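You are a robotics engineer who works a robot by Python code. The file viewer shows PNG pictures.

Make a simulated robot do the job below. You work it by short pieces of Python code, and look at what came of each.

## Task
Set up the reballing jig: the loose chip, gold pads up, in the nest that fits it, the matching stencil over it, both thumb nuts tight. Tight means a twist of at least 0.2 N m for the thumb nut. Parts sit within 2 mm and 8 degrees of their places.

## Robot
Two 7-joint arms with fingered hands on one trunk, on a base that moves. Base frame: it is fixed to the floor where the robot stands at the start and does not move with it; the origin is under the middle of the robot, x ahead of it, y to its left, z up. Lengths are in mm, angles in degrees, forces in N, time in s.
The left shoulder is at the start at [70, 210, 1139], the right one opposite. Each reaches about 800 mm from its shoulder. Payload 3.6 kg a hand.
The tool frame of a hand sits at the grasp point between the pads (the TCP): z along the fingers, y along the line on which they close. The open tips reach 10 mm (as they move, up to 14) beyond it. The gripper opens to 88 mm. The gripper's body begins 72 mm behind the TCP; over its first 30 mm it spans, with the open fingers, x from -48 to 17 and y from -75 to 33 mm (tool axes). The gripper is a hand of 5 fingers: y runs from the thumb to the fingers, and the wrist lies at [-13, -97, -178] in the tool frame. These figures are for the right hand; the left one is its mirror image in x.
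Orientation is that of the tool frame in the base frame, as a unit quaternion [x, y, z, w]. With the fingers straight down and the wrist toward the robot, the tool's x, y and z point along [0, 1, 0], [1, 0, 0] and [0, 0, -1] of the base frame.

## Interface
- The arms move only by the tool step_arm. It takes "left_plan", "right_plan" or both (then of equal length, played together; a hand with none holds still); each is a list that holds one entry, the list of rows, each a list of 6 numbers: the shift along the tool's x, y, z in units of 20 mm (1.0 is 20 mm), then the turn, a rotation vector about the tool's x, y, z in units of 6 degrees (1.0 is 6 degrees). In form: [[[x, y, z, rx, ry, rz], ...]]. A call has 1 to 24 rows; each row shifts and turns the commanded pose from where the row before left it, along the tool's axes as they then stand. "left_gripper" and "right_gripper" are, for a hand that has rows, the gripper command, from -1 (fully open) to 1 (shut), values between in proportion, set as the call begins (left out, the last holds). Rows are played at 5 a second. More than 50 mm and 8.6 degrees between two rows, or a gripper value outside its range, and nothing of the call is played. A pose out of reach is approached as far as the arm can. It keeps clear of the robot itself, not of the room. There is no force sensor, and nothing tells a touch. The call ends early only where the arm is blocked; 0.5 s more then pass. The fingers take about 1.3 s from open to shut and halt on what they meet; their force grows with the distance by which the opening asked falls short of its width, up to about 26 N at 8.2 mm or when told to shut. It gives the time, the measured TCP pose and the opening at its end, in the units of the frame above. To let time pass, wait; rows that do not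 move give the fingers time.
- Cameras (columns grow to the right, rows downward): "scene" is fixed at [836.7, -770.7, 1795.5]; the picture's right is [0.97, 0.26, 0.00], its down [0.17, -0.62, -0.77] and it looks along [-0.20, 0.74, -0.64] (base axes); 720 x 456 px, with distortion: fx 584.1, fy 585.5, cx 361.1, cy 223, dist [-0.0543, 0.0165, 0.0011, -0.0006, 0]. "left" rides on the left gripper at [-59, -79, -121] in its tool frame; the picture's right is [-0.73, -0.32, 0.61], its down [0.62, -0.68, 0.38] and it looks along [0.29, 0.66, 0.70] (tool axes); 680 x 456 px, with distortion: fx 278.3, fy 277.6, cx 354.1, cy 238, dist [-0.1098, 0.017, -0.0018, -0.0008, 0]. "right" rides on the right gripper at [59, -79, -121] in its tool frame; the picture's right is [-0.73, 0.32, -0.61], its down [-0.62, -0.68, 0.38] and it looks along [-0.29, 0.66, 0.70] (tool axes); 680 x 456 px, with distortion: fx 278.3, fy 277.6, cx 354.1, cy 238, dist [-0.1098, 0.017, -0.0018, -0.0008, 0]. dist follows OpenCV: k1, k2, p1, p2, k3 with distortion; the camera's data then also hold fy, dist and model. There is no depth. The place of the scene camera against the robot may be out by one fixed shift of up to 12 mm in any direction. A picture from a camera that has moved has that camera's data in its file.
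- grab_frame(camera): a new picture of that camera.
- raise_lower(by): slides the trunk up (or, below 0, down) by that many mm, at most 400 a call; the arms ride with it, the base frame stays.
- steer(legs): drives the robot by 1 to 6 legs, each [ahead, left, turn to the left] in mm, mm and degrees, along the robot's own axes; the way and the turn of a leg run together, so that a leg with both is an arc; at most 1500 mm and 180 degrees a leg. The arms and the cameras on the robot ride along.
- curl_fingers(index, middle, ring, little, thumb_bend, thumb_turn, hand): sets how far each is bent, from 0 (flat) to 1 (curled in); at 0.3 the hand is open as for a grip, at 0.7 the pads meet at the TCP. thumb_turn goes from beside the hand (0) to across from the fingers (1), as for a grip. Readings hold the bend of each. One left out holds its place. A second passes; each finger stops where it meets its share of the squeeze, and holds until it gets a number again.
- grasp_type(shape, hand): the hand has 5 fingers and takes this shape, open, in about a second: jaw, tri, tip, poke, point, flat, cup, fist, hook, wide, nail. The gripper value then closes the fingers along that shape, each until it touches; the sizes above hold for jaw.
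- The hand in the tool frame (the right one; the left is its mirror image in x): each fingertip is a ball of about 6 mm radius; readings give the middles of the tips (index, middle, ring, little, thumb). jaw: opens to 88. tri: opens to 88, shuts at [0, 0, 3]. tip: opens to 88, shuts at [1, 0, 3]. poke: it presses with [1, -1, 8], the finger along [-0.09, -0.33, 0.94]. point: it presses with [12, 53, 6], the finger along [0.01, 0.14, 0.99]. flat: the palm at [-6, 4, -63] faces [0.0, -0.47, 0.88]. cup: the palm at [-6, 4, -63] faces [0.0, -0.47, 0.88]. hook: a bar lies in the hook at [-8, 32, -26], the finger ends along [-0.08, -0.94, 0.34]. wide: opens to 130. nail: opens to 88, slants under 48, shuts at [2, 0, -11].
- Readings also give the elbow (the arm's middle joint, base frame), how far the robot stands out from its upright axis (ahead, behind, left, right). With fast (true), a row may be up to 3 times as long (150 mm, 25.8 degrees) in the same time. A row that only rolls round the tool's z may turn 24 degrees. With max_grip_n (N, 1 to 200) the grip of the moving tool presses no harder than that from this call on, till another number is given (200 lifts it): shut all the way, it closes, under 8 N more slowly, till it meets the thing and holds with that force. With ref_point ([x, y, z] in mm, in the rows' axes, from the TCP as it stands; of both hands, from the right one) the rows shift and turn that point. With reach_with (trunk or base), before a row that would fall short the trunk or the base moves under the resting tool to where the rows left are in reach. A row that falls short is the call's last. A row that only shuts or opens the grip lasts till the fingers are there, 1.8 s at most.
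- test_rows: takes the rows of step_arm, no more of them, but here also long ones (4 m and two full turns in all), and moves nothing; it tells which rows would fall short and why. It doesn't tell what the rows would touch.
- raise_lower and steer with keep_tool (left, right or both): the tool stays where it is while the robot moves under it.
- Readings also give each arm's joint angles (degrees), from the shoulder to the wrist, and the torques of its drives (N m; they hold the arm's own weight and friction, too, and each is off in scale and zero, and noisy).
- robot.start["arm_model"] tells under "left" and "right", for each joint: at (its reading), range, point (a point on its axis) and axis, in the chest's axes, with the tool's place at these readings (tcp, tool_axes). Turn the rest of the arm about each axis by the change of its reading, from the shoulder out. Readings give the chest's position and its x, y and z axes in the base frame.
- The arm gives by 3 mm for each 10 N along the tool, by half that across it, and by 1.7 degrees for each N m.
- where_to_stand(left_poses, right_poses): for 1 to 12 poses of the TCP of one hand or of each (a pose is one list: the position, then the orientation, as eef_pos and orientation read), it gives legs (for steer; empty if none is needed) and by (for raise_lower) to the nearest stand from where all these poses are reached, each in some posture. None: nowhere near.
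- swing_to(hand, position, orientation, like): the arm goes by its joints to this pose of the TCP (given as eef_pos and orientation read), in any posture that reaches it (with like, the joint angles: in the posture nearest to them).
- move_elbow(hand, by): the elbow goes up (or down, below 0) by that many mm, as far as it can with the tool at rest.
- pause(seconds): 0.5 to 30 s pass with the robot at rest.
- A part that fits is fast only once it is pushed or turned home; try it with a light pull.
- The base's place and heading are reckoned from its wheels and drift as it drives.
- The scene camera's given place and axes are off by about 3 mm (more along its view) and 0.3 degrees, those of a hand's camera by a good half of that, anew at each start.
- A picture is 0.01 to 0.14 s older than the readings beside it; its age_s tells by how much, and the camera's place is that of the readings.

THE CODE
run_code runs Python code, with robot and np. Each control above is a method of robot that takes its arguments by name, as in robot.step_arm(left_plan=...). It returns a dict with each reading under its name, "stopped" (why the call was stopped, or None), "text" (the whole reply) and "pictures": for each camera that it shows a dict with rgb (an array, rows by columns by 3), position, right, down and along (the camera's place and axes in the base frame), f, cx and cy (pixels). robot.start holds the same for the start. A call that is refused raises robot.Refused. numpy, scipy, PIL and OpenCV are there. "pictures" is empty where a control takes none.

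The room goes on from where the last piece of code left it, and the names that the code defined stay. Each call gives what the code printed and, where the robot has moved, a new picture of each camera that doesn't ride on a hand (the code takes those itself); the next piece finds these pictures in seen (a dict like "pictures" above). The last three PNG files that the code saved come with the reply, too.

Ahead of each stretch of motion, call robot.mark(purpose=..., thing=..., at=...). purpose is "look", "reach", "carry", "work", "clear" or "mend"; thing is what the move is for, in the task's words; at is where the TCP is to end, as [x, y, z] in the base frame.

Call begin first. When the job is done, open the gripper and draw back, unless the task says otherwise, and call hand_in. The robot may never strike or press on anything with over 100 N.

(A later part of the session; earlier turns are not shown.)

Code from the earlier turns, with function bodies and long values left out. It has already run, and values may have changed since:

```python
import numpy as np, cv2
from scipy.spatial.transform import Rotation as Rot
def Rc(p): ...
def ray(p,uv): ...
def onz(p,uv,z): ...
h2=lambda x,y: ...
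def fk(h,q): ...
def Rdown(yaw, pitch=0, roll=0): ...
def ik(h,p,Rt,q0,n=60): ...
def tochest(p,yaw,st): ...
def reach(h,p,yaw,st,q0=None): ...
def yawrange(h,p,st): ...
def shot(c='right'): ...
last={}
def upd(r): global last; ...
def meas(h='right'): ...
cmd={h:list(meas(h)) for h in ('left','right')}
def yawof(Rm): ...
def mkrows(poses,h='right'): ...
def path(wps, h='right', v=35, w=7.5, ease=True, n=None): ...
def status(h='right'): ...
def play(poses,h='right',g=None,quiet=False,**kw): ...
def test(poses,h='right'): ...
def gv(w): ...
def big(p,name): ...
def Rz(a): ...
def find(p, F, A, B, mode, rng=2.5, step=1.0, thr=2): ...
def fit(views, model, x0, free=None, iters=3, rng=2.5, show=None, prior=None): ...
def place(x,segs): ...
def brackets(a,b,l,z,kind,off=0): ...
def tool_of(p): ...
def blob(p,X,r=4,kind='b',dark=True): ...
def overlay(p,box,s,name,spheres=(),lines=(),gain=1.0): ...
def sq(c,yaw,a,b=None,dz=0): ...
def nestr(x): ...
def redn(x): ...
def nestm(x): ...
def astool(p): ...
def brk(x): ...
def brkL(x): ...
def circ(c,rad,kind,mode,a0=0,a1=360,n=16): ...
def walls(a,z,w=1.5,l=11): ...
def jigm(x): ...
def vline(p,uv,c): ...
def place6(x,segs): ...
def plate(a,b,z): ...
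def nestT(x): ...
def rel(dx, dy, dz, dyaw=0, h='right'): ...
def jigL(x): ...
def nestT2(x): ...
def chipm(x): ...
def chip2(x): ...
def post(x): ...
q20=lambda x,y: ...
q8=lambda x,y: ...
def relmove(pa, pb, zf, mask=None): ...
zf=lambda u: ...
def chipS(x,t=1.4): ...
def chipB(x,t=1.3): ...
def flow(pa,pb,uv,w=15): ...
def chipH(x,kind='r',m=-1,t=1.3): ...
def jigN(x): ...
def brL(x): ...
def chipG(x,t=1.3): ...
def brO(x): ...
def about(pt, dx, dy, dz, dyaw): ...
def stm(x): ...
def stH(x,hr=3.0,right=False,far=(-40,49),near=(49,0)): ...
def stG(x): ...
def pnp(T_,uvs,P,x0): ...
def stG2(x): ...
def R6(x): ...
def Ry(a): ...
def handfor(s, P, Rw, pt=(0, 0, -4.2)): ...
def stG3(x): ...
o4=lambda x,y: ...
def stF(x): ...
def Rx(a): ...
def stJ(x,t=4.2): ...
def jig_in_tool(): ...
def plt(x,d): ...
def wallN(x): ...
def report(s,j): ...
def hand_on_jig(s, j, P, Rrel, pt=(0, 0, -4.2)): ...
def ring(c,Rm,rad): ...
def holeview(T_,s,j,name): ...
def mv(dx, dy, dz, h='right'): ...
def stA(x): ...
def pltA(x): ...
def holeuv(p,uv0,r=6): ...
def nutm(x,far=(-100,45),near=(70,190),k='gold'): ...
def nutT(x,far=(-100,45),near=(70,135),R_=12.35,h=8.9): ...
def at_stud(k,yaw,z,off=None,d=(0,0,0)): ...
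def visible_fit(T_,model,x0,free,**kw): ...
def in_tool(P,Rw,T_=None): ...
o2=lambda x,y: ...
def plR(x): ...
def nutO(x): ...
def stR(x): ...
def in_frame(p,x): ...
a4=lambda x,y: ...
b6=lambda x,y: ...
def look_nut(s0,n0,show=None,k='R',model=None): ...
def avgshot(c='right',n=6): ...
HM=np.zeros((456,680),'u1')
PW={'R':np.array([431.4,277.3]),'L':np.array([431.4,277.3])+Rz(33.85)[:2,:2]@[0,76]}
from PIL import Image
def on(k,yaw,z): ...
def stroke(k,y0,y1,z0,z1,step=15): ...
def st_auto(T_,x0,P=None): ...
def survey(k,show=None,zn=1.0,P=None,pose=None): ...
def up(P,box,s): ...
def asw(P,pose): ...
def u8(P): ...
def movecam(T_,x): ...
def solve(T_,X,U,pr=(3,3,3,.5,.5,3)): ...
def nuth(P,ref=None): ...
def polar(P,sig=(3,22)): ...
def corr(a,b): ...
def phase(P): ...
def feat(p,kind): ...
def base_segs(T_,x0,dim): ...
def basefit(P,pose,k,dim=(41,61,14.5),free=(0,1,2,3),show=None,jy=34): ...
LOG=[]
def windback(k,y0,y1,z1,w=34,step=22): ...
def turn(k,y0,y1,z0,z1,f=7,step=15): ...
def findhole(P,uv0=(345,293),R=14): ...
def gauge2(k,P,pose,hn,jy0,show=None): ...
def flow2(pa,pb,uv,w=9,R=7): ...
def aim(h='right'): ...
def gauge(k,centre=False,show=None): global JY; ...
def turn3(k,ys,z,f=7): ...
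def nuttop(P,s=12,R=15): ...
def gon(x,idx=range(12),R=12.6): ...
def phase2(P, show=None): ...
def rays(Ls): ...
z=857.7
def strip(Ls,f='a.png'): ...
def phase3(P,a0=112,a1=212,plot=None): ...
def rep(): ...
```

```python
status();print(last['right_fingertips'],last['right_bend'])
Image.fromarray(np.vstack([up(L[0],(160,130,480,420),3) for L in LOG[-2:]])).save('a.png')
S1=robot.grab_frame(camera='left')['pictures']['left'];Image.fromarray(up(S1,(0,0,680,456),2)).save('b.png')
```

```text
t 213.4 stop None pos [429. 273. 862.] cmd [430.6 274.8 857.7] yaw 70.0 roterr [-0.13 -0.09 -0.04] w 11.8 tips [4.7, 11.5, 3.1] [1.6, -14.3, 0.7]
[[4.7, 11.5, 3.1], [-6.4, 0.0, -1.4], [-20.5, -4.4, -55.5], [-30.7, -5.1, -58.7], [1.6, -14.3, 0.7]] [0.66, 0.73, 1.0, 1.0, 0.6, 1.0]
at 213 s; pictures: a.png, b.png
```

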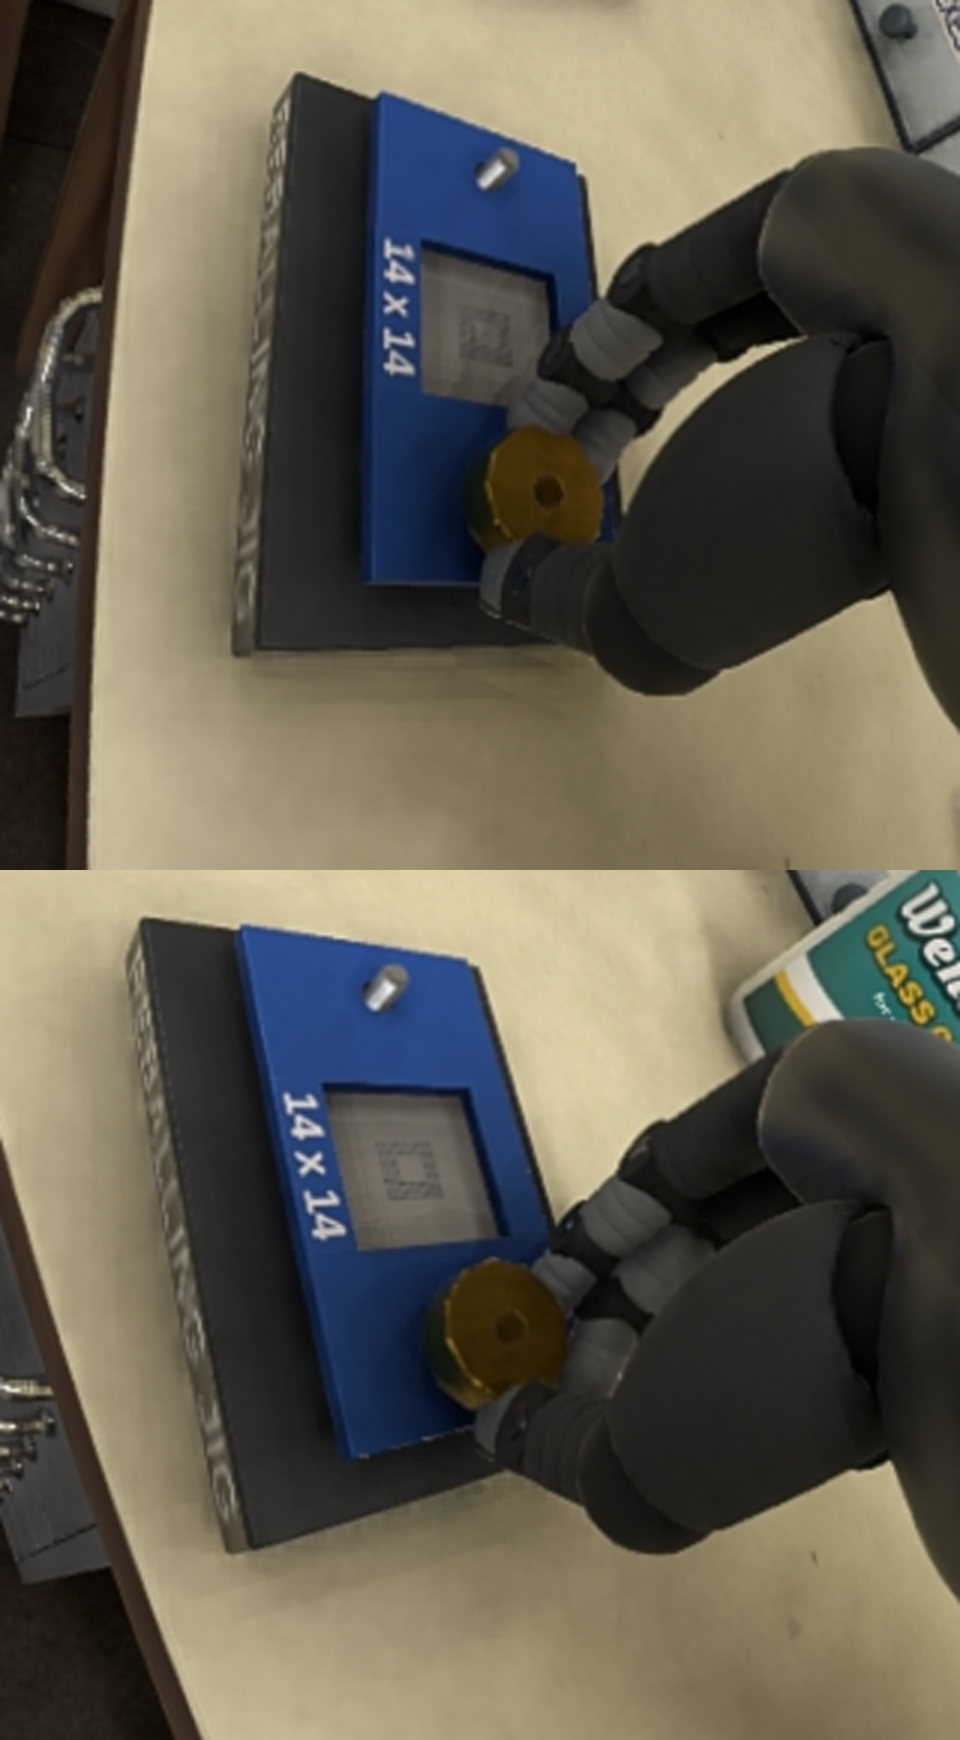

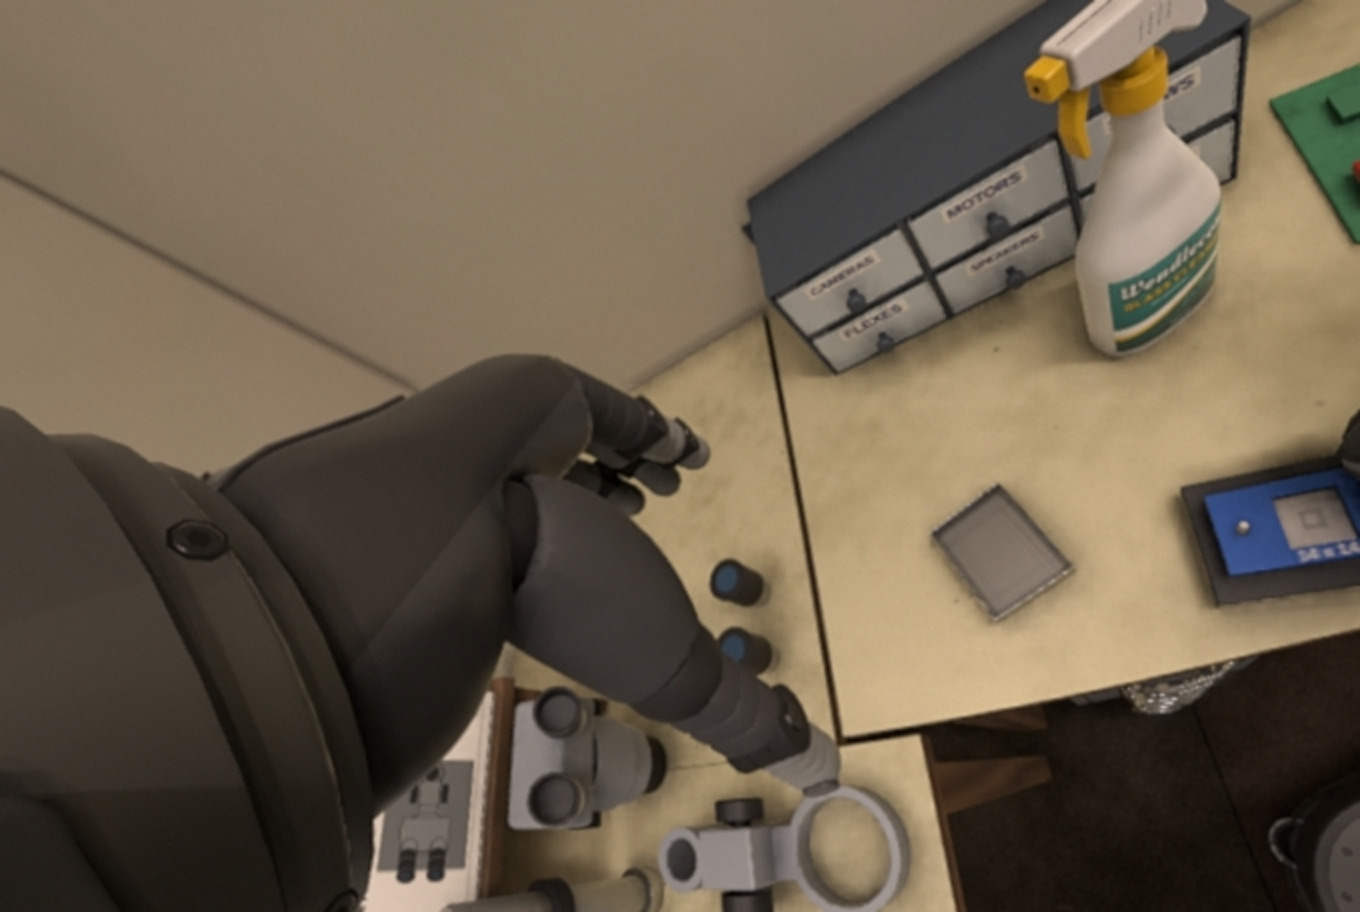

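```python
PE=LOG[-1][0];tqE=np.array(last['right_joint torques'])
robot.mark(purpose='mend',thing='thumb nut on the right stud',at=[float(v) for v in cmd['right'][0]])
play([tuple(cmd['right'])],g=gv(44),quiet=True)
PF=avgshot(n=4);print(np.array(last['right_joint torques'])-tqE);status()
def relrot(Pa,Pb,mask=None):
    # camera motion between two pictures at the same command: far points give the turn
    ga=cv2.cvtColor(u8(Pa)['rgb'],cv2.COLOR_RGB2GRAY);gb=cv2.cvtColor(u8(Pb)['rgb'],cv2.COLOR_RGB2GRAY)
    gb=np.clip(gb*(np.median(ga[~HM])/np.median(gb[~HM])),0,255).astype('u1')
    m=(~cv2.dilate(HM.astype('u1'),np.ones((15,15),'u1')).astype(bool)).astype('u1');m[170:400,170:420]=0
    f=cv2.goodFeaturesToTrack(ga,200,.01,8,mask=m);g,s,er=cv2.calcOpticalFlowPyrLK(ga,gb,f,None,winSize=(13,13),maxLevel=2);f2,_,_=cv2.calcOpticalFlowPyrLK(gb,ga,g,None,winSize=(13,13),maxLevel=2)
    ok=(s[:,0]>0)&(np.linalg.norm(f2-f,axis=2)[:,0]<.15)&(np.linalg.norm(g-f,axis=2)[:,0]<10);f=f[ok,0];g=g[ok,0]
    Wa=asw(Pa,tuple(cmd['right']));X=[];keep=[]
    for i,uv in enumerate(f):
        o,d=ray(Wa,uv);d=d/np.linalg.norm(d);t=(821-o[2])/d[2] if d[2]<0 else 1e9;q=o+t*d;u=(q[:2]-[409,309])@[.831,.556]
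        if u<-75: t=min((0-o[2])/d[2] if d[2]<0 else 1e9,1200)
        else: t=min(t,(330-(o[:2]-[409,309])@[.831,.556])/max(d[:2]@[.831,.556],1e-3),1200)
        X.append(o+t*d)
    x,e=solve(Wa,np.array(X),g,(5,5,5,3,3,3));return x.round(2),round(e,2),len(f)
print(relrot(PF,PE))
T_=astool(PF);uv=findhole(PF,(330,283));print(uv);c=onz(T_,uv,2.5);print(c,fit([T_],nutO,np.r_[c,0,0,0],[0,1,2],iters=4))
Image.fromarray(up(PF,(160,130,480,420),3)).save('a.png')
```

```text
[-0.41  3.06 -3.3   0.34  0.73 -1.1  -0.35]
t 215.1 stop None pos [425.4 276.2 862.8] cmd [430.6 274.8 857.7] yaw 70.0 roterr [-0.11  0.02 -0.04] w 44.0 tips [6.6, 28.1, 3.3] [0.0, -28.9, 2.8]
(array([ 3.1 , -2.18, -0.74, -0.05, -0.08, -0.08]), np.float64(0.94), 133)
[332.46 287.4 ]
[-4.61  8.61  2.5 ] (array([-4.66,  8.8 ,  3.28,  0.  ,  0.  ,  0.  ]), 0.2244489096149131, 29)
at 215 s; pictures: scene, a.png
```

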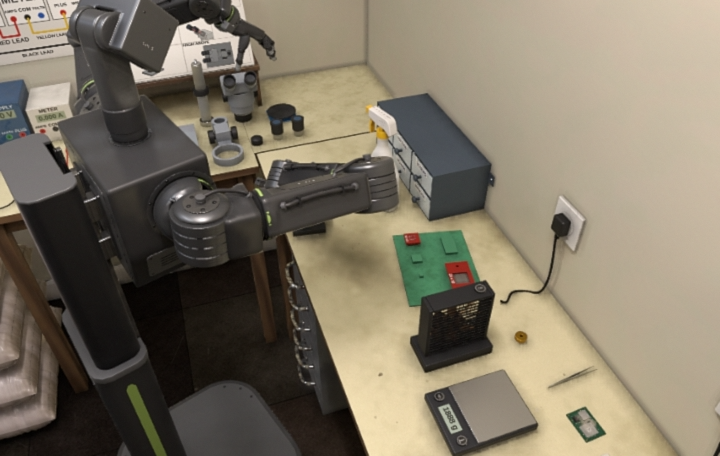

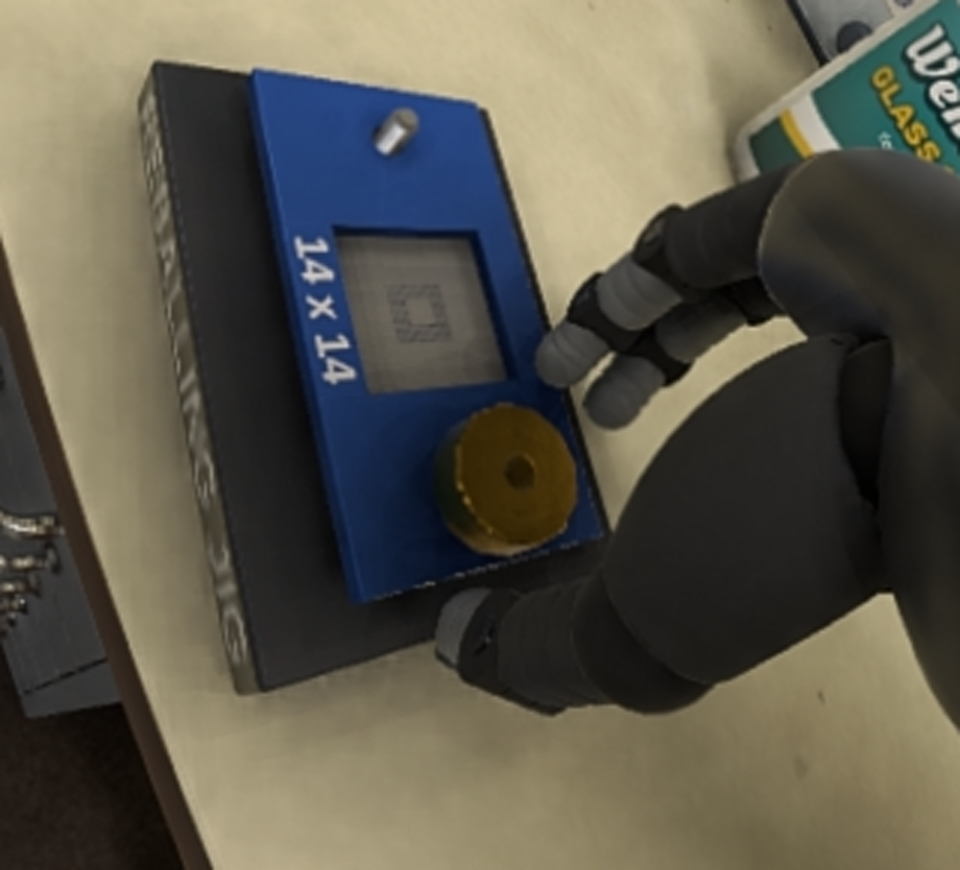

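```python
AM=robot.start['arm_model'];print(AM['right'].keys() if isinstance(AM['right'],dict) else AM['right'])
def jac(q,h='right',L=None):
    L=L or last;m=AM[h];J=m['joints'] if 'joints' in m else None
    Rc=np.array(L['chest axes']).T;pc=np.array(L['chest position']);Rm=np.eye(3);t=np.zeros(3);ax=[];pt=[]
    for j,qq in zip(J,q):
        a=np.array(j['axis'],float);p=np.array(j['point'],float);ax.append(Rm@a);pt.append(Rm@p+t)
        Q=Rot.from_rotvec(a*np.radians(qq-j['at'])).as_matrix();t=t+Rm@(p-Q@p);Rm=Rm@Q
    tcp=Rc@(Rm@np.array(m['tcp'])+t)+pc;ax=np.array(ax)@Rc.T;pt=np.array(pt)@Rc.T+pc
    return tcp,np.c_[np.cross(ax,(tcp-pt)/1000),ax]
try:
    tcp,JT=jac(last['right_joint angles']);print(tcp,JT.round(2))
    d=tqE-np.array(last['right_joint torques']);sg=np.array([.6,.6,.4,.4,.12,.12,.07]);A=JT/sg[:,None];w=np.linalg.lstsq(A,d/sg,rcond=None)[0];print('wrench',w.round(2),np.sqrt(np.diag(np.linalg.inv(A.T@A))).round(2))
    A3=A[:,:3];print('force only',np.linalg.lstsq(A3,d/sg,rcond=None))
except Exception as ex: print(ex,AM['right'])
JY=25.5;HN=27.5
dj,z2,e=gauge('R',show='a.png')
```

```text
dict_keys(['at', 'range', 'point', 'axis', 'slides', 'tcp', 'tool_axes'])
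'NoneType' object is not iterable {'at': [115.27, 38.57, -95.02, 106.71, 77.5, -80.92, 69.56], 'range': [[-66.0, 170.0], [-23.0, 147.0], [-147.0, 147.0], [2.0, 144.0], [-164.0, 164.0], [-81.0, 81.0], [-172.0, 172.0]], 'point': [[67.1, -143.3, 0.2], [67.1, -211.2, 0.2], [132.1, -268.6, 31.0], [301.2, -379.8, 108.4], [360.4, -304.5, 127.1], [433.7, -121.3, 143.7], [466.9, -121.2, 99.9]], 'axis': [[0.0, -1.0, -0.0008], [0.4292, 0.0007, -0.9032], [0.7062, -0.6237, 0.3351], [-0.3782, 0.0677, 0.9232], [0.3701, 0.9252, 0.0838], [0.7465, -0.3499, 0.566], [0.6044, 0.0008, -0.7967]], 'slides': [False, False, False, False, False, False, False], 'tcp': [531.2, -108.5, -33.8], 'tool_axes': [[0.0001, 1.0, 0.0011], [1.0, -0.0001, 0.0033], [0.0033, 0.0011, -1.0]]}
t 215 yaw 70 z 857.7 nut in tool [-6.1  9.6  4.8] world [421.4 273.8] | jigyaw 24.84 rms 0.20 | nut 27.76 miss 0.8 ph [-10.4, 0.14] tq7 0.02 w 44.0 aim [-4.5  1.3  5.4]
at 215 s; pictures: scene, a.png
```

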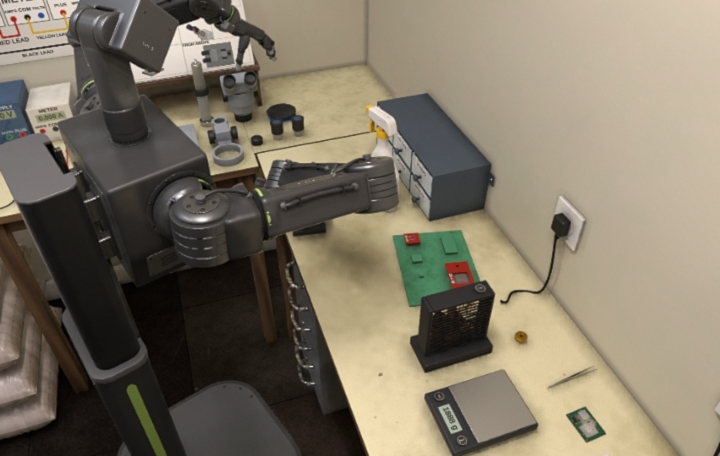

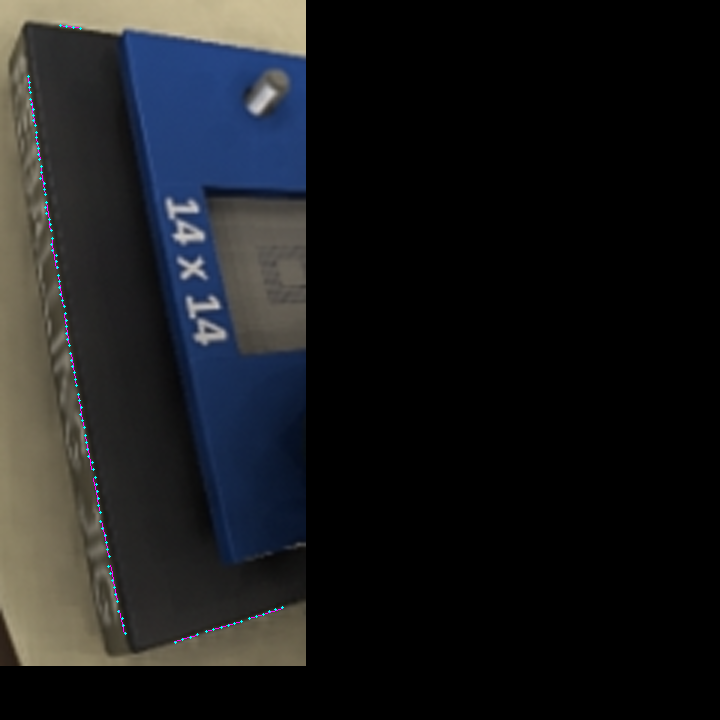

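```python
def jac(q,h='right',L=None):
    L=L or last;m=AM[h]
    Rc=np.array(L['chest axes']).T;pc=np.array(L['chest position']);Rm=np.eye(3);t=np.zeros(3);ax=[];pt=[]
    for a,p,at,qq in zip(np.array(m['axis']),np.array(m['point']),m['at'],q):
        ax.append(Rm@a);pt.append(Rm@p+t)
        Q=Rot.from_rotvec(a*np.radians(qq-at)).as_matrix();t=t+Rm@(p-Q@p);Rm=Rm@Q
    tcp=Rc@(Rm@np.array(m['tcp'])+t)+pc;ax=np.array(ax)@Rc.T;pt=np.array(pt)@Rc.T+pc
    return tcp,np.c_[np.cross(ax,(tcp-pt)/1000),ax]
def wrench(d,q=None,h='right'):
    tcp,JT=jac(q or last[h+'_joint angles'],h);sg=np.array([.6,.6,.4,.4,.12,.12,.06]);A=JT[:,[0,1,2,5]]/sg[:,None];w=np.linalg.lstsq(A,d/sg,rcond=None)[0]
    print('F,Mz',w.round(2),'+-',np.sqrt(np.diag(np.linalg.inv(A.T@A))).round(2),'res',(d-JT[:,[0,1,2,5]]@w).round(2));return w
tcp,JT=jac(last['right_joint angles']);print(tcp,'\n',JT.round(3))
wrench(tqE-np.array(last['right_joint torques']))
print(phase3(LOG[-1][0]),(phase3(LOG[-1][0])[0]-70+LOG[-1][3])%30)
```

```text
[425.46 273.54 865.14] 
 [[ 0.2   0.27  0.36  0.8  -0.6   0.  ]
 [ 0.47 -0.02 -0.02 -0.04 -0.06 -1.  ]
 [-0.19  0.25  0.33  0.75  0.66 -0.07]
 [-0.32 -0.26  0.02 -0.26  0.38  0.89]
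 [-0.03 -0.16 -0.09 -0.84  0.37 -0.4 ]
 [-0.2   0.03 -0.01  0.07  0.8   0.59]
 [-0.02  0.02  0.01  0.21  0.57 -0.8 ]]
F,Mz [-5.47  5.94  0.94 -0.15] +- [0.48 0.99 1.32 0.07] res [-0.4  -0.54  0.45 -0.41  0.08 -0.05 -0.02]
(16.5, 0.051, 0.156) 1.33881678973529
at 215 s; pictures: none, as the robot has not moved
```

```python
PW['R']=np.array([422.6,274.8]);NO=np.array([-.8,-.2,0]);z=857.7
robot.mark(purpose='work',thing='thumb nut on the right stud',at=[float(v) for v in on('R',40,z)[0]])
play(path([on('R',70,z)],v=5),g=gv(36),quiet=True)
gauge('R');rep()
play([on('R',70,z)],g=1,max_grip_n=200,quiet=True)
gauge('R');rep();tq0=np.array(last['right_joint torques'])
def bite(k,y0,y1,z,s0,s1,step=5):
    ps=stroke(k,y0,y1,z,z,step);out=[]
    for p,Rm in ps:
        u=((y0-yawof(Rm))%360)/(y0-y1);out.append((p+Rm[:,0]*(s0+(s1-s0)*u),Rm))
    return out
play(bite('R',70,48,z,0,2.0),quiet=True)
gauge('R');rep();wrench(np.array(last['right_joint torques'])-tq0);strip(LOG[-3:])
```

```text
t 216 yaw 70 z 857.7 nut in tool [-4.1  1.1  3.8] world [422.1 273.5] | jigyaw 24.85 rms 0.25 | nut 28.04 miss 0.5 ph [9.3, 0.05] tq7 0.01 w 36.1 aim [-4.4  0.8  5.2]
  phase (17.0, 0.06, 0.106) in jig 1.9 [[6.6, 23.9, 3.6], [-6.7, 24.6, 2.5], [-0.3, -24.7, 2.0]] [12.43, 0.2, 6.39, 0.9, -0.52, -0.02, 0.01] off [-0.2  0.5  0.2] yawerr -0.04
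t 218 yaw 70 z 857.7 nut in tool [-4.6  1.   4.7] world [422.  272.9] | jigyaw 24.83 rms 0.23 | nut 27.92 miss 0.5 ph [13.8, 0.1] tq7 0.05 w 18.8 aim [-4.1  1.5  5.3]
  phase (19.5, 0.083, 0.187) in jig 4.3 [[7.9, 10.3, 3.1], [-8.2, 13.3, 2.3], [-0.1, -18.6, 2.3]] [11.94, -0.05, 6.06, 0.98, -0.48, -0.23, 0.05] off [-1.6  0.4  0.3] yawerr -0.04
t 220 yaw 48 z 857.7 nut in tool [-5.4  1.5  4.6] world [419.  274.4] | jigyaw 24.77 rms 0.21 | nut 27.88 miss 0.5 ph [-6.2, 0.11] tq7 0.14 w 13.6 aim [-4.5  1.3  5.4]
  phase (24.5, 0.042, 0.151) in jig 1.3 [[2.1, 11.7, 2.8], [-7.7, 12.4, 3.7], [-4.6, -17.1, 1.9]] [12.36, -2.23, 7.44, 0.71, -0.59, 0.67, 0.14] off [ 1.3 -2.5  1. ] yawerr -0.20
F,Mz [-3.85  2.13 -0.67 -0.  ] +- [0.52 0.82 1.25 0.07] res [ 0.87 -0.5   0.09 -0.68  0.15  0.06 -0.02]
at 220 s; pictures: scene, a.png
```

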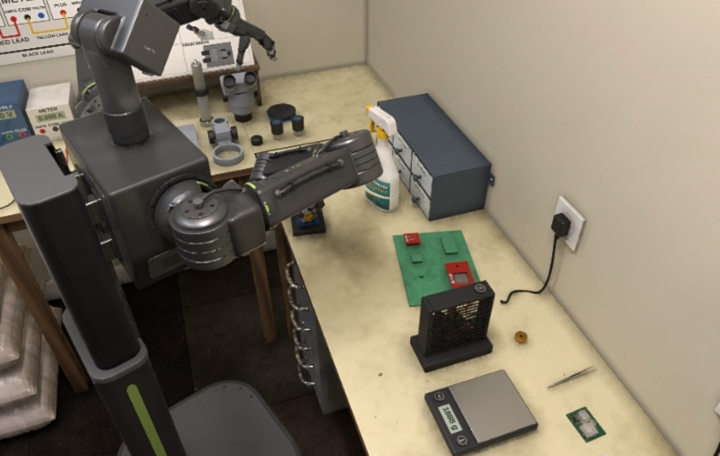

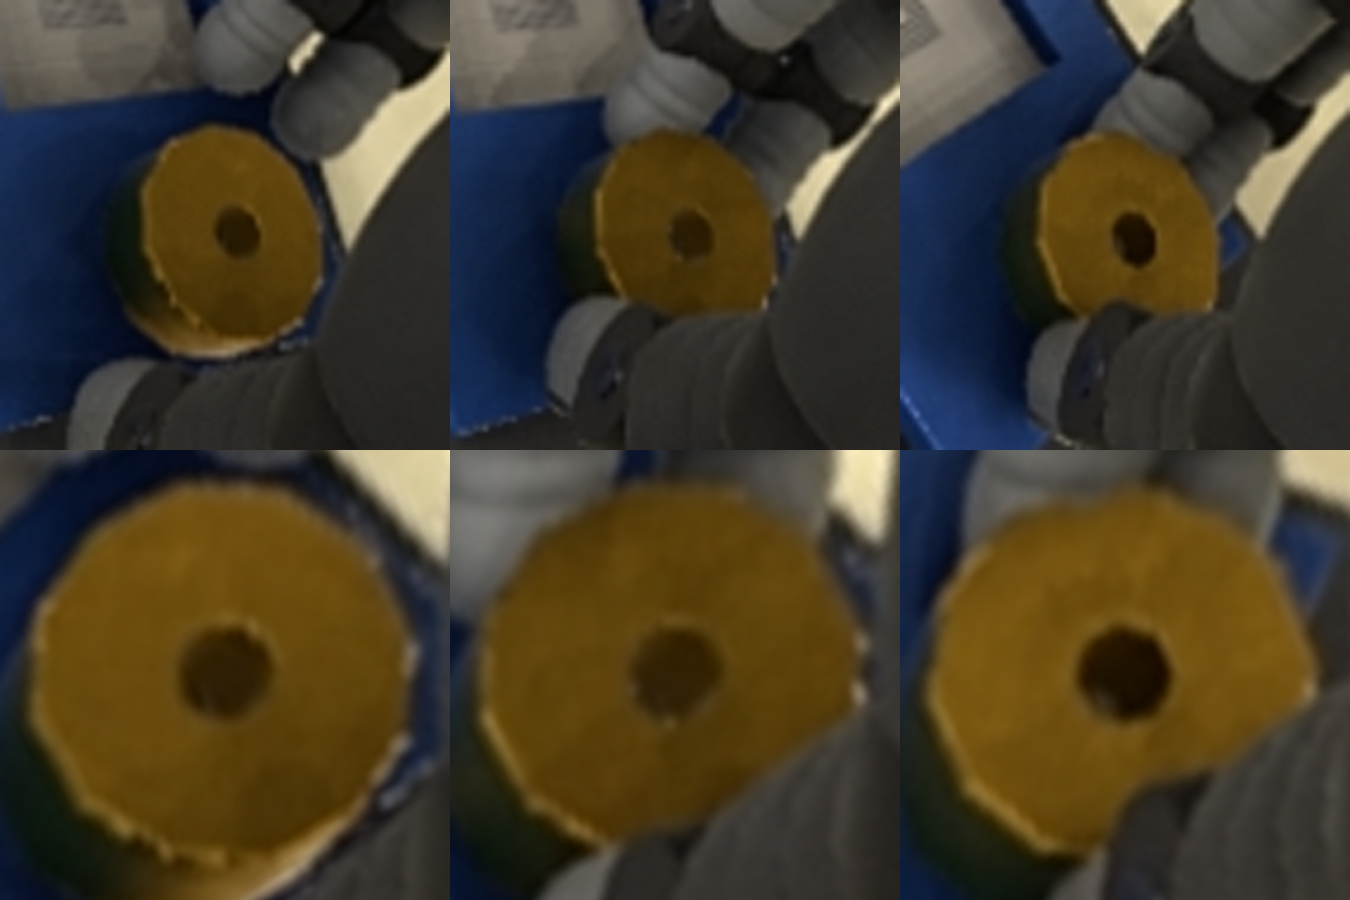

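```python
def relrot(La,Lb):
    Pa,Pb=La[0],Lb[0]
    ga=cv2.cvtColor(u8(Pa)['rgb'],cv2.COLOR_RGB2GRAY);gb=cv2.cvtColor(u8(Pb)['rgb'],cv2.COLOR_RGB2GRAY)
    gb=np.clip(gb*(np.median(ga[~HM])/np.median(gb[~HM])),0,255).astype('u1')
    m=(~cv2.dilate(HM.astype('u1'),np.ones((15,15),'u1')).astype(bool)).astype('u1');m[170:400,170:440]=0
    f=cv2.goodFeaturesToTrack(ga,200,.01,8,mask=m);g,s,er=cv2.calcOpticalFlowPyrLK(ga,gb,f,None,winSize=(13,13),maxLevel=2);f2,_,_=cv2.calcOpticalFlowPyrLK(gb,ga,g,None,winSize=(13,13),maxLevel=2)
    ok=(s[:,0]>0)&(np.linalg.norm(f2-f,axis=2)[:,0]<.15)&(np.linalg.norm(g-f,axis=2)[:,0]<12);f=f[ok,0];g=g[ok,0]
    Wa=asw(Pa,La[1]);X=[]
    for i,uv in enumerate(f):
        o,d=ray(Wa,uv);d=d/np.linalg.norm(d);t=(830-o[2])/d[2] if d[2]<0 else 1e9;q=o+t*d;u=(q[:2]-[409,309])@[.831,.556];v=(q[:2]-[409,309])@[-.556,.831]
        if u<-85 and v<230: t=min((0-o[2])/d[2] if d[2]<0 else 1e9,1200)
        else: t=min(t,(330-(o[:2]-[409,309])@[.831,.556])/max(d[:2]@[.831,.556],1e-3),800)
        X.append(o+t*d)
    x,e=solve(Wa,np.array(X),g,(5,5,5,3,3,3));return x.round(2),round(e,2),len(f)
ids=[i for i,L in enumerate(LOG) if abs(yawof(L[1][1])-130)<1];print(ids)
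for i in ids: print(i,relrot(LOG[ids[1]],LOG[i]),np.degrees(Rot.from_matrix(tool_of(LOG[i][0])[1]@LOG[i][1][1].T).as_rotvec()).round(2))
for i,L in enumerate(LOG): print(i,round(yawof(L[1][1])%360),np.degrees(Rot.from_matrix(tool_of(L[0])[1]@L[1][1].T).as_rotvec()).round(2))
```

```text
[7, 11, 15, 20]
7 (array([ 1.36, -0.25, -0.43,  0.28, -0.17, -0.13]), np.float64(0.42), 138) [0.08 0.04 0.11]
11 (array([0., 0., 0., 0., 0., 0.]), np.float64(0.0), 176) [-0.15  0.24  0.15]
15 (array([ 0.59,  0.65, -0.63,  0.28, -0.31, -0.25]), np.float64(0.56), 130) [-0.05 -0.17 -0.06]
20 (array([-0.08,  0.02, -1.8 ,  0.15, -0.06,  0.12]), np.float64(0.46), 153) [-0.05  0.15  0.32]
0 0 [-0.14 -0.42 -0.06]
1 195 [-0.03 -0.17  0.17]
2 0 [-0.07  0.03 -0.1 ]
3 195 [-0.02  0.05  0.11]
4 0 [ 0.01 -0.22 -0.01]
5 195 [-0.01  0.05 -0.07]
6 195 [-0.01  0.05 -0.07]
7 130 [0.08 0.04 0.11]
8 65 [0.04 0.13 0.2 ]
9 0 [ 0.06  0.09 -0.3 ]
10 195 [-0.02 -0.14  0.01]
11 130 [-0.15  0.24  0.15]
12 65 [-0.09 -0.1  -0.  ]
13 0 [ 0.13 -0.28  0.19]
14 195 [ 0.03 -0.06 -0.07]
15 130 [-0.05 -0.17 -0.06]
16 65 [-0.04  0.23 -0.08]
17 150 [0.06 0.13 0.08]
18 150 [0.11 0.05 0.05]
19 150 [0.09 0.08 0.06]
20 130 [-0.05  0.15  0.32]
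21 110 [-0.09  0.24  0.55]
22 90 [-0.    0.13  0.33]
23 70 [-0.12  0.02 -0.03]
24 70 [-0.07 -0.01 -0.05]
25 70 [-0.1   0.02 -0.03]
26 70 [-0.09  0.09 -0.01]
27 48 [-0.21 -0.26 -0.05]
at 220 s; pictures: none, as the robot has not moved
```

```python
tq1=np.array(last['right_joint torques']);La=LOG[-1]
play([tuple(cmd['right'])],g=gv(36),quiet=True)
gauge('R');rep();wrench(tq1-np.array(last['right_joint torques']));print(relrot(LOG[-1],La))
T_=astool(LOG[-1][0]);c=onz(T_,findhole(LOG[-1][0]),3);print(c,fit([T_],nutO,np.r_[c,0,0,0],[0,1,2],iters=4))
strip(LOG[-2:])
```

```text
t 221 yaw 48 z 857.7 nut in tool [-3.9 -0.5  4.2] world [421.5 274.2] | jigyaw 24.57 rms 0.17 | nut 27.86 miss 0.6 ph [-7.0, 0.12] tq7 -0.06 w 36.1 aim [-4.6  1.3  5.2]
  phase (26.5, 0.057, 0.159) in jig 3.1 [[6.9, 24.1, 3.2], [-7.7, 24.2, 3.7], [0.0, -25.2, 2.3]] [12.55, 0.5, 6.0, 0.35, -0.46, -0.23, -0.06] off [-0.3 -0.4  2. ] yawerr -0.09
F,Mz [-4.65  1.75 -0.25 -0.11] +- [0.52 0.83 1.25 0.07] res [ 0.36 -0.8  -0.11 -0.26  0.04 -0.01 -0.  ]
(array([ 1.22, -0.59, -0.22, -0.01, -0.16, -0.33]), np.float64(0.51), 117)
[-3.16 -1.07  3.  ] (array([-2.5 , -1.29,  2.37,  0.  ,  0.  ,  0.  ]), 0.24354048856733215, 30)
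at 221 s; pictures: scene, a.png
```

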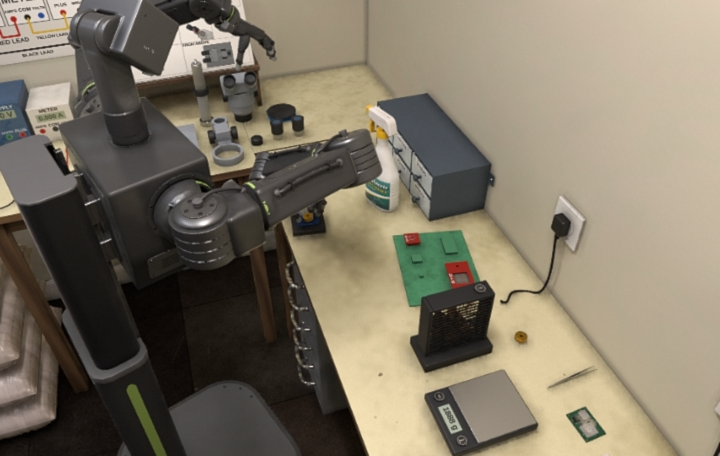

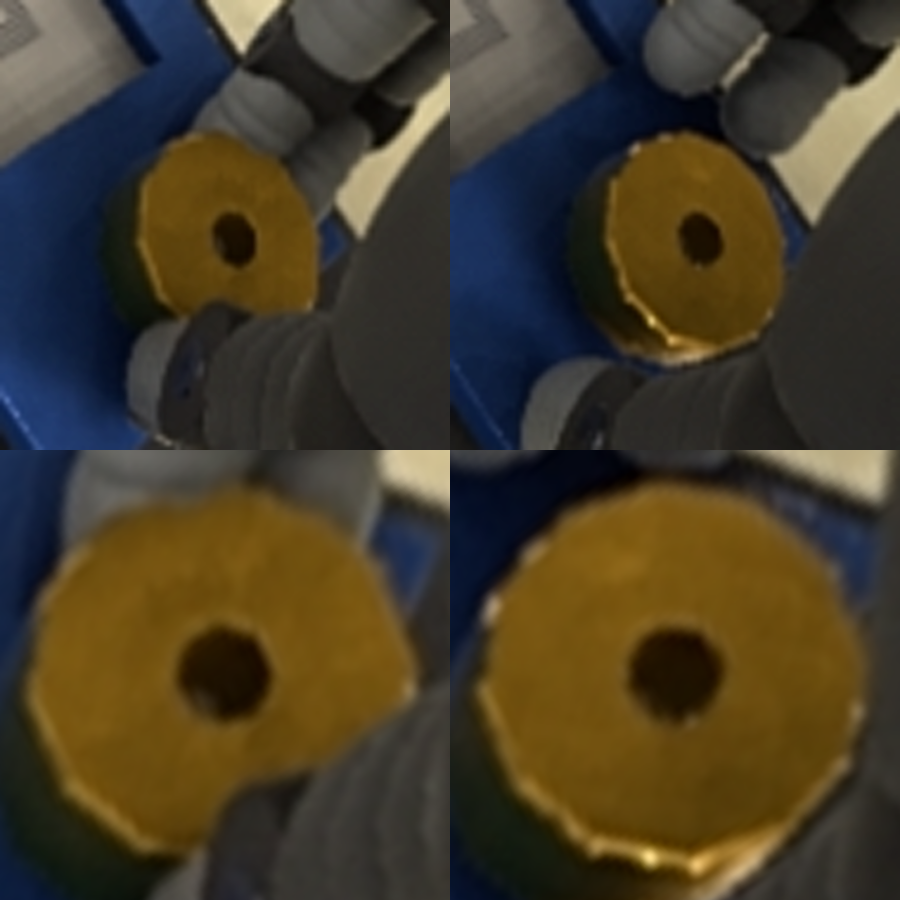

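```python
play([on('R',48,z)],quiet=True);tq0=np.array(last['right_joint torques'])
play([on('R',48,z)],g=1,max_grip_n=200,quiet=True)
gauge('R');rep();wrench(np.array(last['right_joint torques'])-tq0);TQ=[]
for a,b in ((48,41),(41,35),(35,29)):
    play(stroke('R',a,b,z,z,4),quiet=True)
    dj,_,e=gauge('R');rep();w_=wrench(np.array(last['right_joint torques'])-tq0);TQ.append(dict(last))
    if w_[3]<-.36 or abs(dj)>2: break
strip(LOG[-3:])
```

```text
t 224 yaw 48 z 857.7 nut in tool [-4.2  1.9  4.4] world [421.  274.2] | jigyaw 24.58 rms 0.20 | nut 27.78 miss 0.7 ph [-5.5, 0.05] tq7 0.1 w 15.6 aim [-4.4  1.   5.4]
  phase (24.5, 0.037, 0.159) in jig 1.1 [[6.5, 13.1, 2.9], [-7.2, 11.5, 2.8], [-0.5, -17.1, 1.7]] [12.9, 0.08, 6.73, 0.45, -0.66, 0.12, 0.1] off [ 0.5 -0.4  0.5] yawerr 0.06
F,Mz [-1.15  1.7   0.78 -0.02] +- [0.52 0.83 1.26 0.07] res [ 0.05  0.5   0.15 -0.09  0.03  0.04 -0.01]
t 225 yaw 41 z 857.7 nut in tool [-3.8  7.1  4.4] world [417.9 278.6] | jigyaw 25.05 rms 0.29 | nut 22.80 miss 1.6 ph [10.8, 0.13] tq7 0.12 w 12.2 aim [-4.2  1.2  4.9]
  phase (14.5, 0.03, 0.117) in jig 28.5 [[10.7, 12.9, 2.5], [-8.1, 7.7, 0.9], [-1.7, -15.3, 1.6]] [13.59, -1.34, 8.08, -0.89, -1.44, 0.25, 0.12] off [ 3.  -1.4  0. ] yawerr -0.03
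F,Mz [-1.74  5.39  1.99  0.09] +- [0.54 0.78 1.23 0.07] res [-0.55 -0.61  0.32 -0.56  0.05 -0.06 -0.02]
t 226 yaw 35 z 857.7 nut in tool [-4.1  5.8  4.4] world [418.7 277.8] | jigyaw 24.88 rms 0.19 | nut 27.80 miss 0.8 ph [7.8, 0.18] tq7 0.22 w 12.2 aim [-4.6  1.   5.3]
  phase (10.5, 0.102, 0.21) in jig 0.4 [[7.1, 14.4, 2.8], [-8.4, 7.1, 1.7], [-3.9, -14.4, 1.7]] [12.77, -0.75, 7.39, -0.5, -0.95, 0.21, 0.22] off [ 0.6 -0.2  0. ] yawerr -0.03
F,Mz [-1.81  3.7   0.79 -0.11] +- [0.56 0.74 1.22 0.07] res [-0.47 -0.22  0.29 -0.47  0.05 -0.03 -0.02]
t 227 yaw 29 z 857.7 nut in tool [ 352.5 -194.8 -534.9] world [828.2 275.7] | jigyaw 171.29 rms 0.00 | nut 20.00 miss 321.6 ph [-0.3, 0.15] tq7 0.23 w 10.4 aim [-4.5  1.4  5. ]
  phase (6.5, 0.083, 0.16) in jig 28.8 [[7.6, 14.7, 3.2], [-7.6, 2.2, 0.3], [1.0, -10.0, 0.3]] [13.07, -1.06, 8.55, -1.77, -1.52, 0.59, 0.23] off [ 1.8 -2.7 -0.1] yawerr -0.18
F,Mz [-2.94  7.03  0.83 -0.02] +- [0.58 0.7  1.22 0.07] res [-0.83 -0.11  0.56 -0.99  0.1  -0.04 -0.04]
at 227 s; pictures: scene, a.png
```

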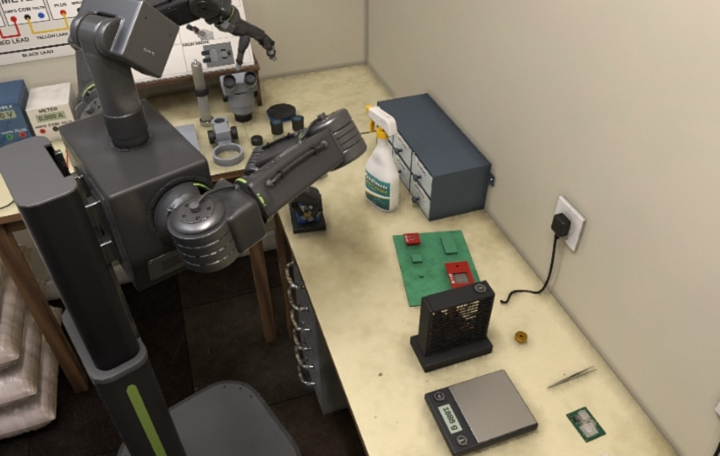

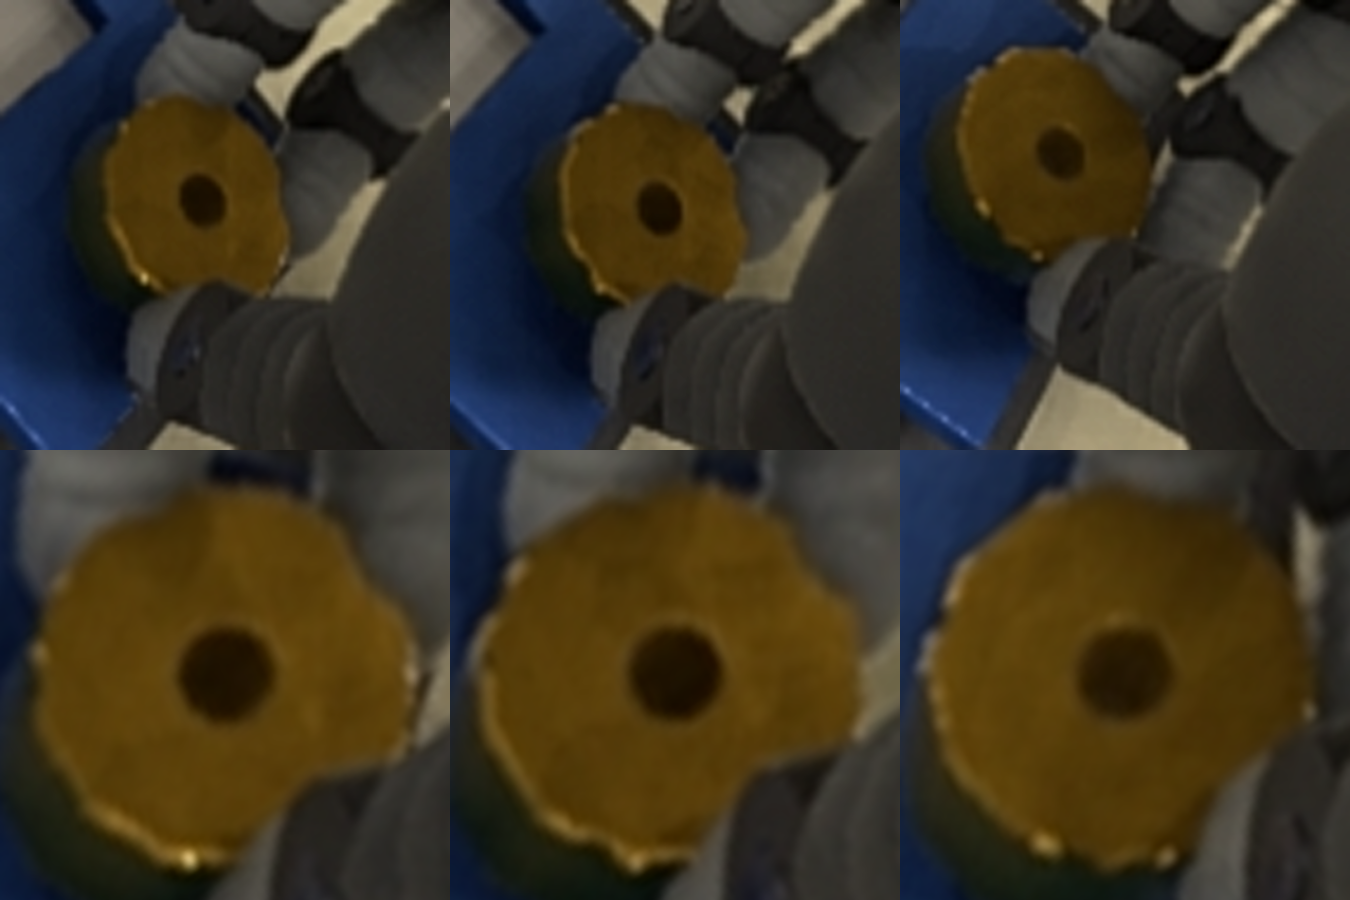

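```python
robot.mark(purpose='mend',thing='thumb nut on the right stud',at=[float(v) for v in cmd['right'][0]])
tq1=np.array(last['right_joint torques'])
play([tuple(cmd['right'])],g=gv(42),quiet=True)
wrench(tq1-np.array(last['right_joint torques']))
PF=avgshot(n=4);T_=astool(PF);uv=findhole(PF,(332,281));c=onz(T_,uv,3);print(uv,c,fit([T_],nutO,np.r_[c,0,0,0],[0,1,2],iters=4))
_fh=findhole
def findhole(P,uv0=(340,288),R=17): return _fh(P,uv0,R)
JY=24.5
gauge('R');rep()
Image.fromarray(up(PF,(0,0,680,456),2)).save('a.png')
```

```text
F,Mz [-4.53  6.35  2.19 -0.  ] +- [0.57 0.7  1.22 0.07] res [-0.37 -0.38  0.21 -0.53  0.05 -0.03 -0.02]
[332.66 279.85] [-1.1  10.57  3.  ] (array([-0.89, 10.61,  3.11,  0.  ,  0.  ,  0.  ]), 0.18751324482352466, 29)
t 229 yaw 29 z 857.7 nut in tool [-1.8 11.   4. ] world [418.6 283.9] | jigyaw 26.21 rms 0.18 | nut 23.82 miss 2.1 ph [2.5, 0.07] tq7 0.01 w 42.4 aim [-4.4  1.3  5.5]
  phase (3.5, 0.062, 0.152) in jig 0.7 [[7.9, 26.8, 3.2], [-7.9, 27.0, 3.3], [0.1, -28.1, 1.7]] [11.91, 0.94, 5.33, -0.13, -0.36, -0.33, 0.01] off [-0.1 -0.1 -0.7] yawerr -0.08
at 229 s; pictures: scene, a.png
```

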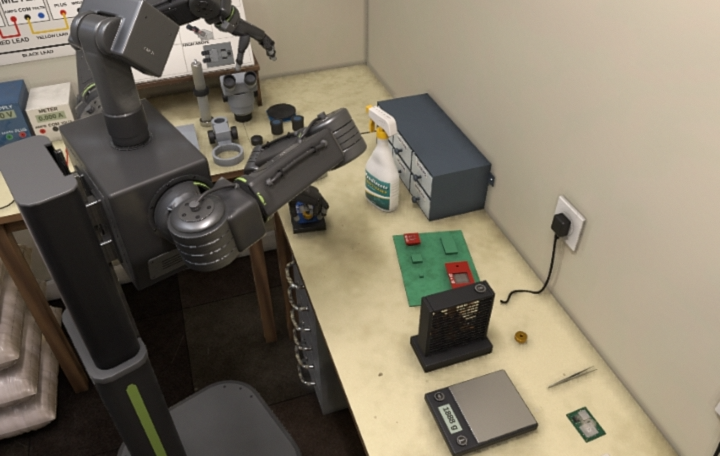

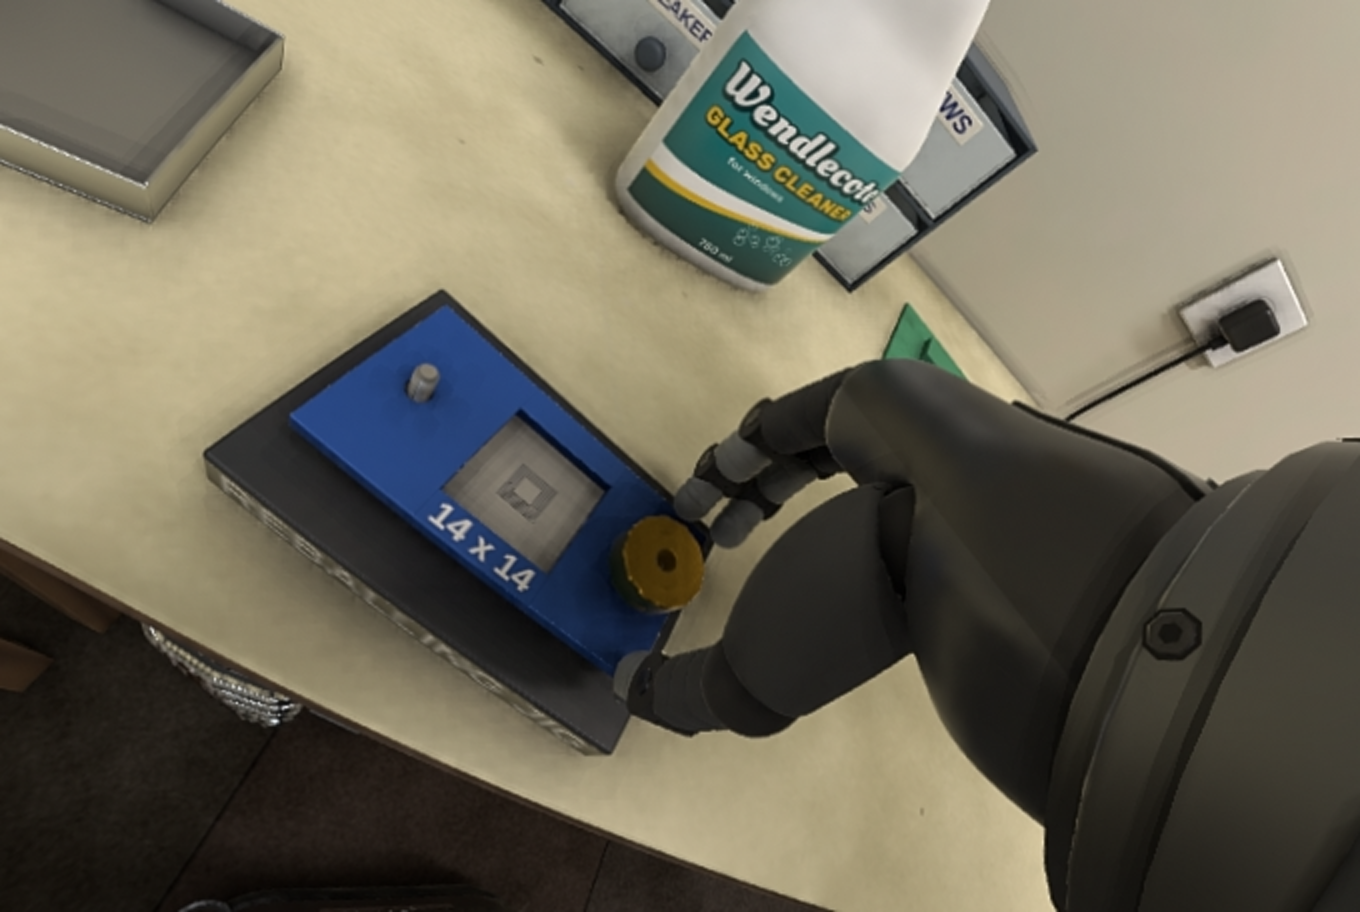

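```python
PW['R']=(cmd['right'][0]+Rz(29)@np.array([1.0,9.3,0]))[:2];NO=np.array([-.6,-.9,0]);print(PW['R'])
robot.mark(purpose='work',thing='thumb nut on the right stud',at=[float(v) for v in on('R',25,z)[0]])
play(path([on('R',38,z),on('R',80,z)],v=6,w=8),g=gv(38),quiet=True)
def nutpos(P=None):
    P=P or LOG[-1][0];T_=astool(P);c=onz(T_,findhole(P),2.5);x,e,n=fit([T_],nutO,np.r_[c,0,0,0],[0,1,2],iters=4);print('  nut',x[:3].round(2),round(e,2),'hole@2.7',onz(T_,findhole(P),2.7).round(2));return x[:3]
JY=26;gauge('R');rep();nutpos()
strip(LOG[-1:])
```

```text
[419.57 283.98]
t 232 yaw 80 z 857.7 nut in tool [-3.3  1.1  4. ] world [418.7 283.3] | jigyaw 26.04 rms 0.33 | nut 22.98 miss 2.4 ph [-4.3, 0.17] tq7 0.0 w 37.1 aim [-4.   0.9  5.5]
  phase (26.0, 0.087, 0.212) in jig 2.0 [[6.2, 25.5, 4.1], [-7.3, 24.9, 3.1], [0.8, -25.5, 3.4]] [11.95, 0.31, 6.66, 0.33, -0.44, 0.06, 0.0] off [-0.9 -0.8  0.2] yawerr 0.02
  nut [-1.9   0.36  2.3 ] 0.19 hole@2.7 [-2.48  0.45  2.7 ]
at 231 s; pictures: scene, a.png
```

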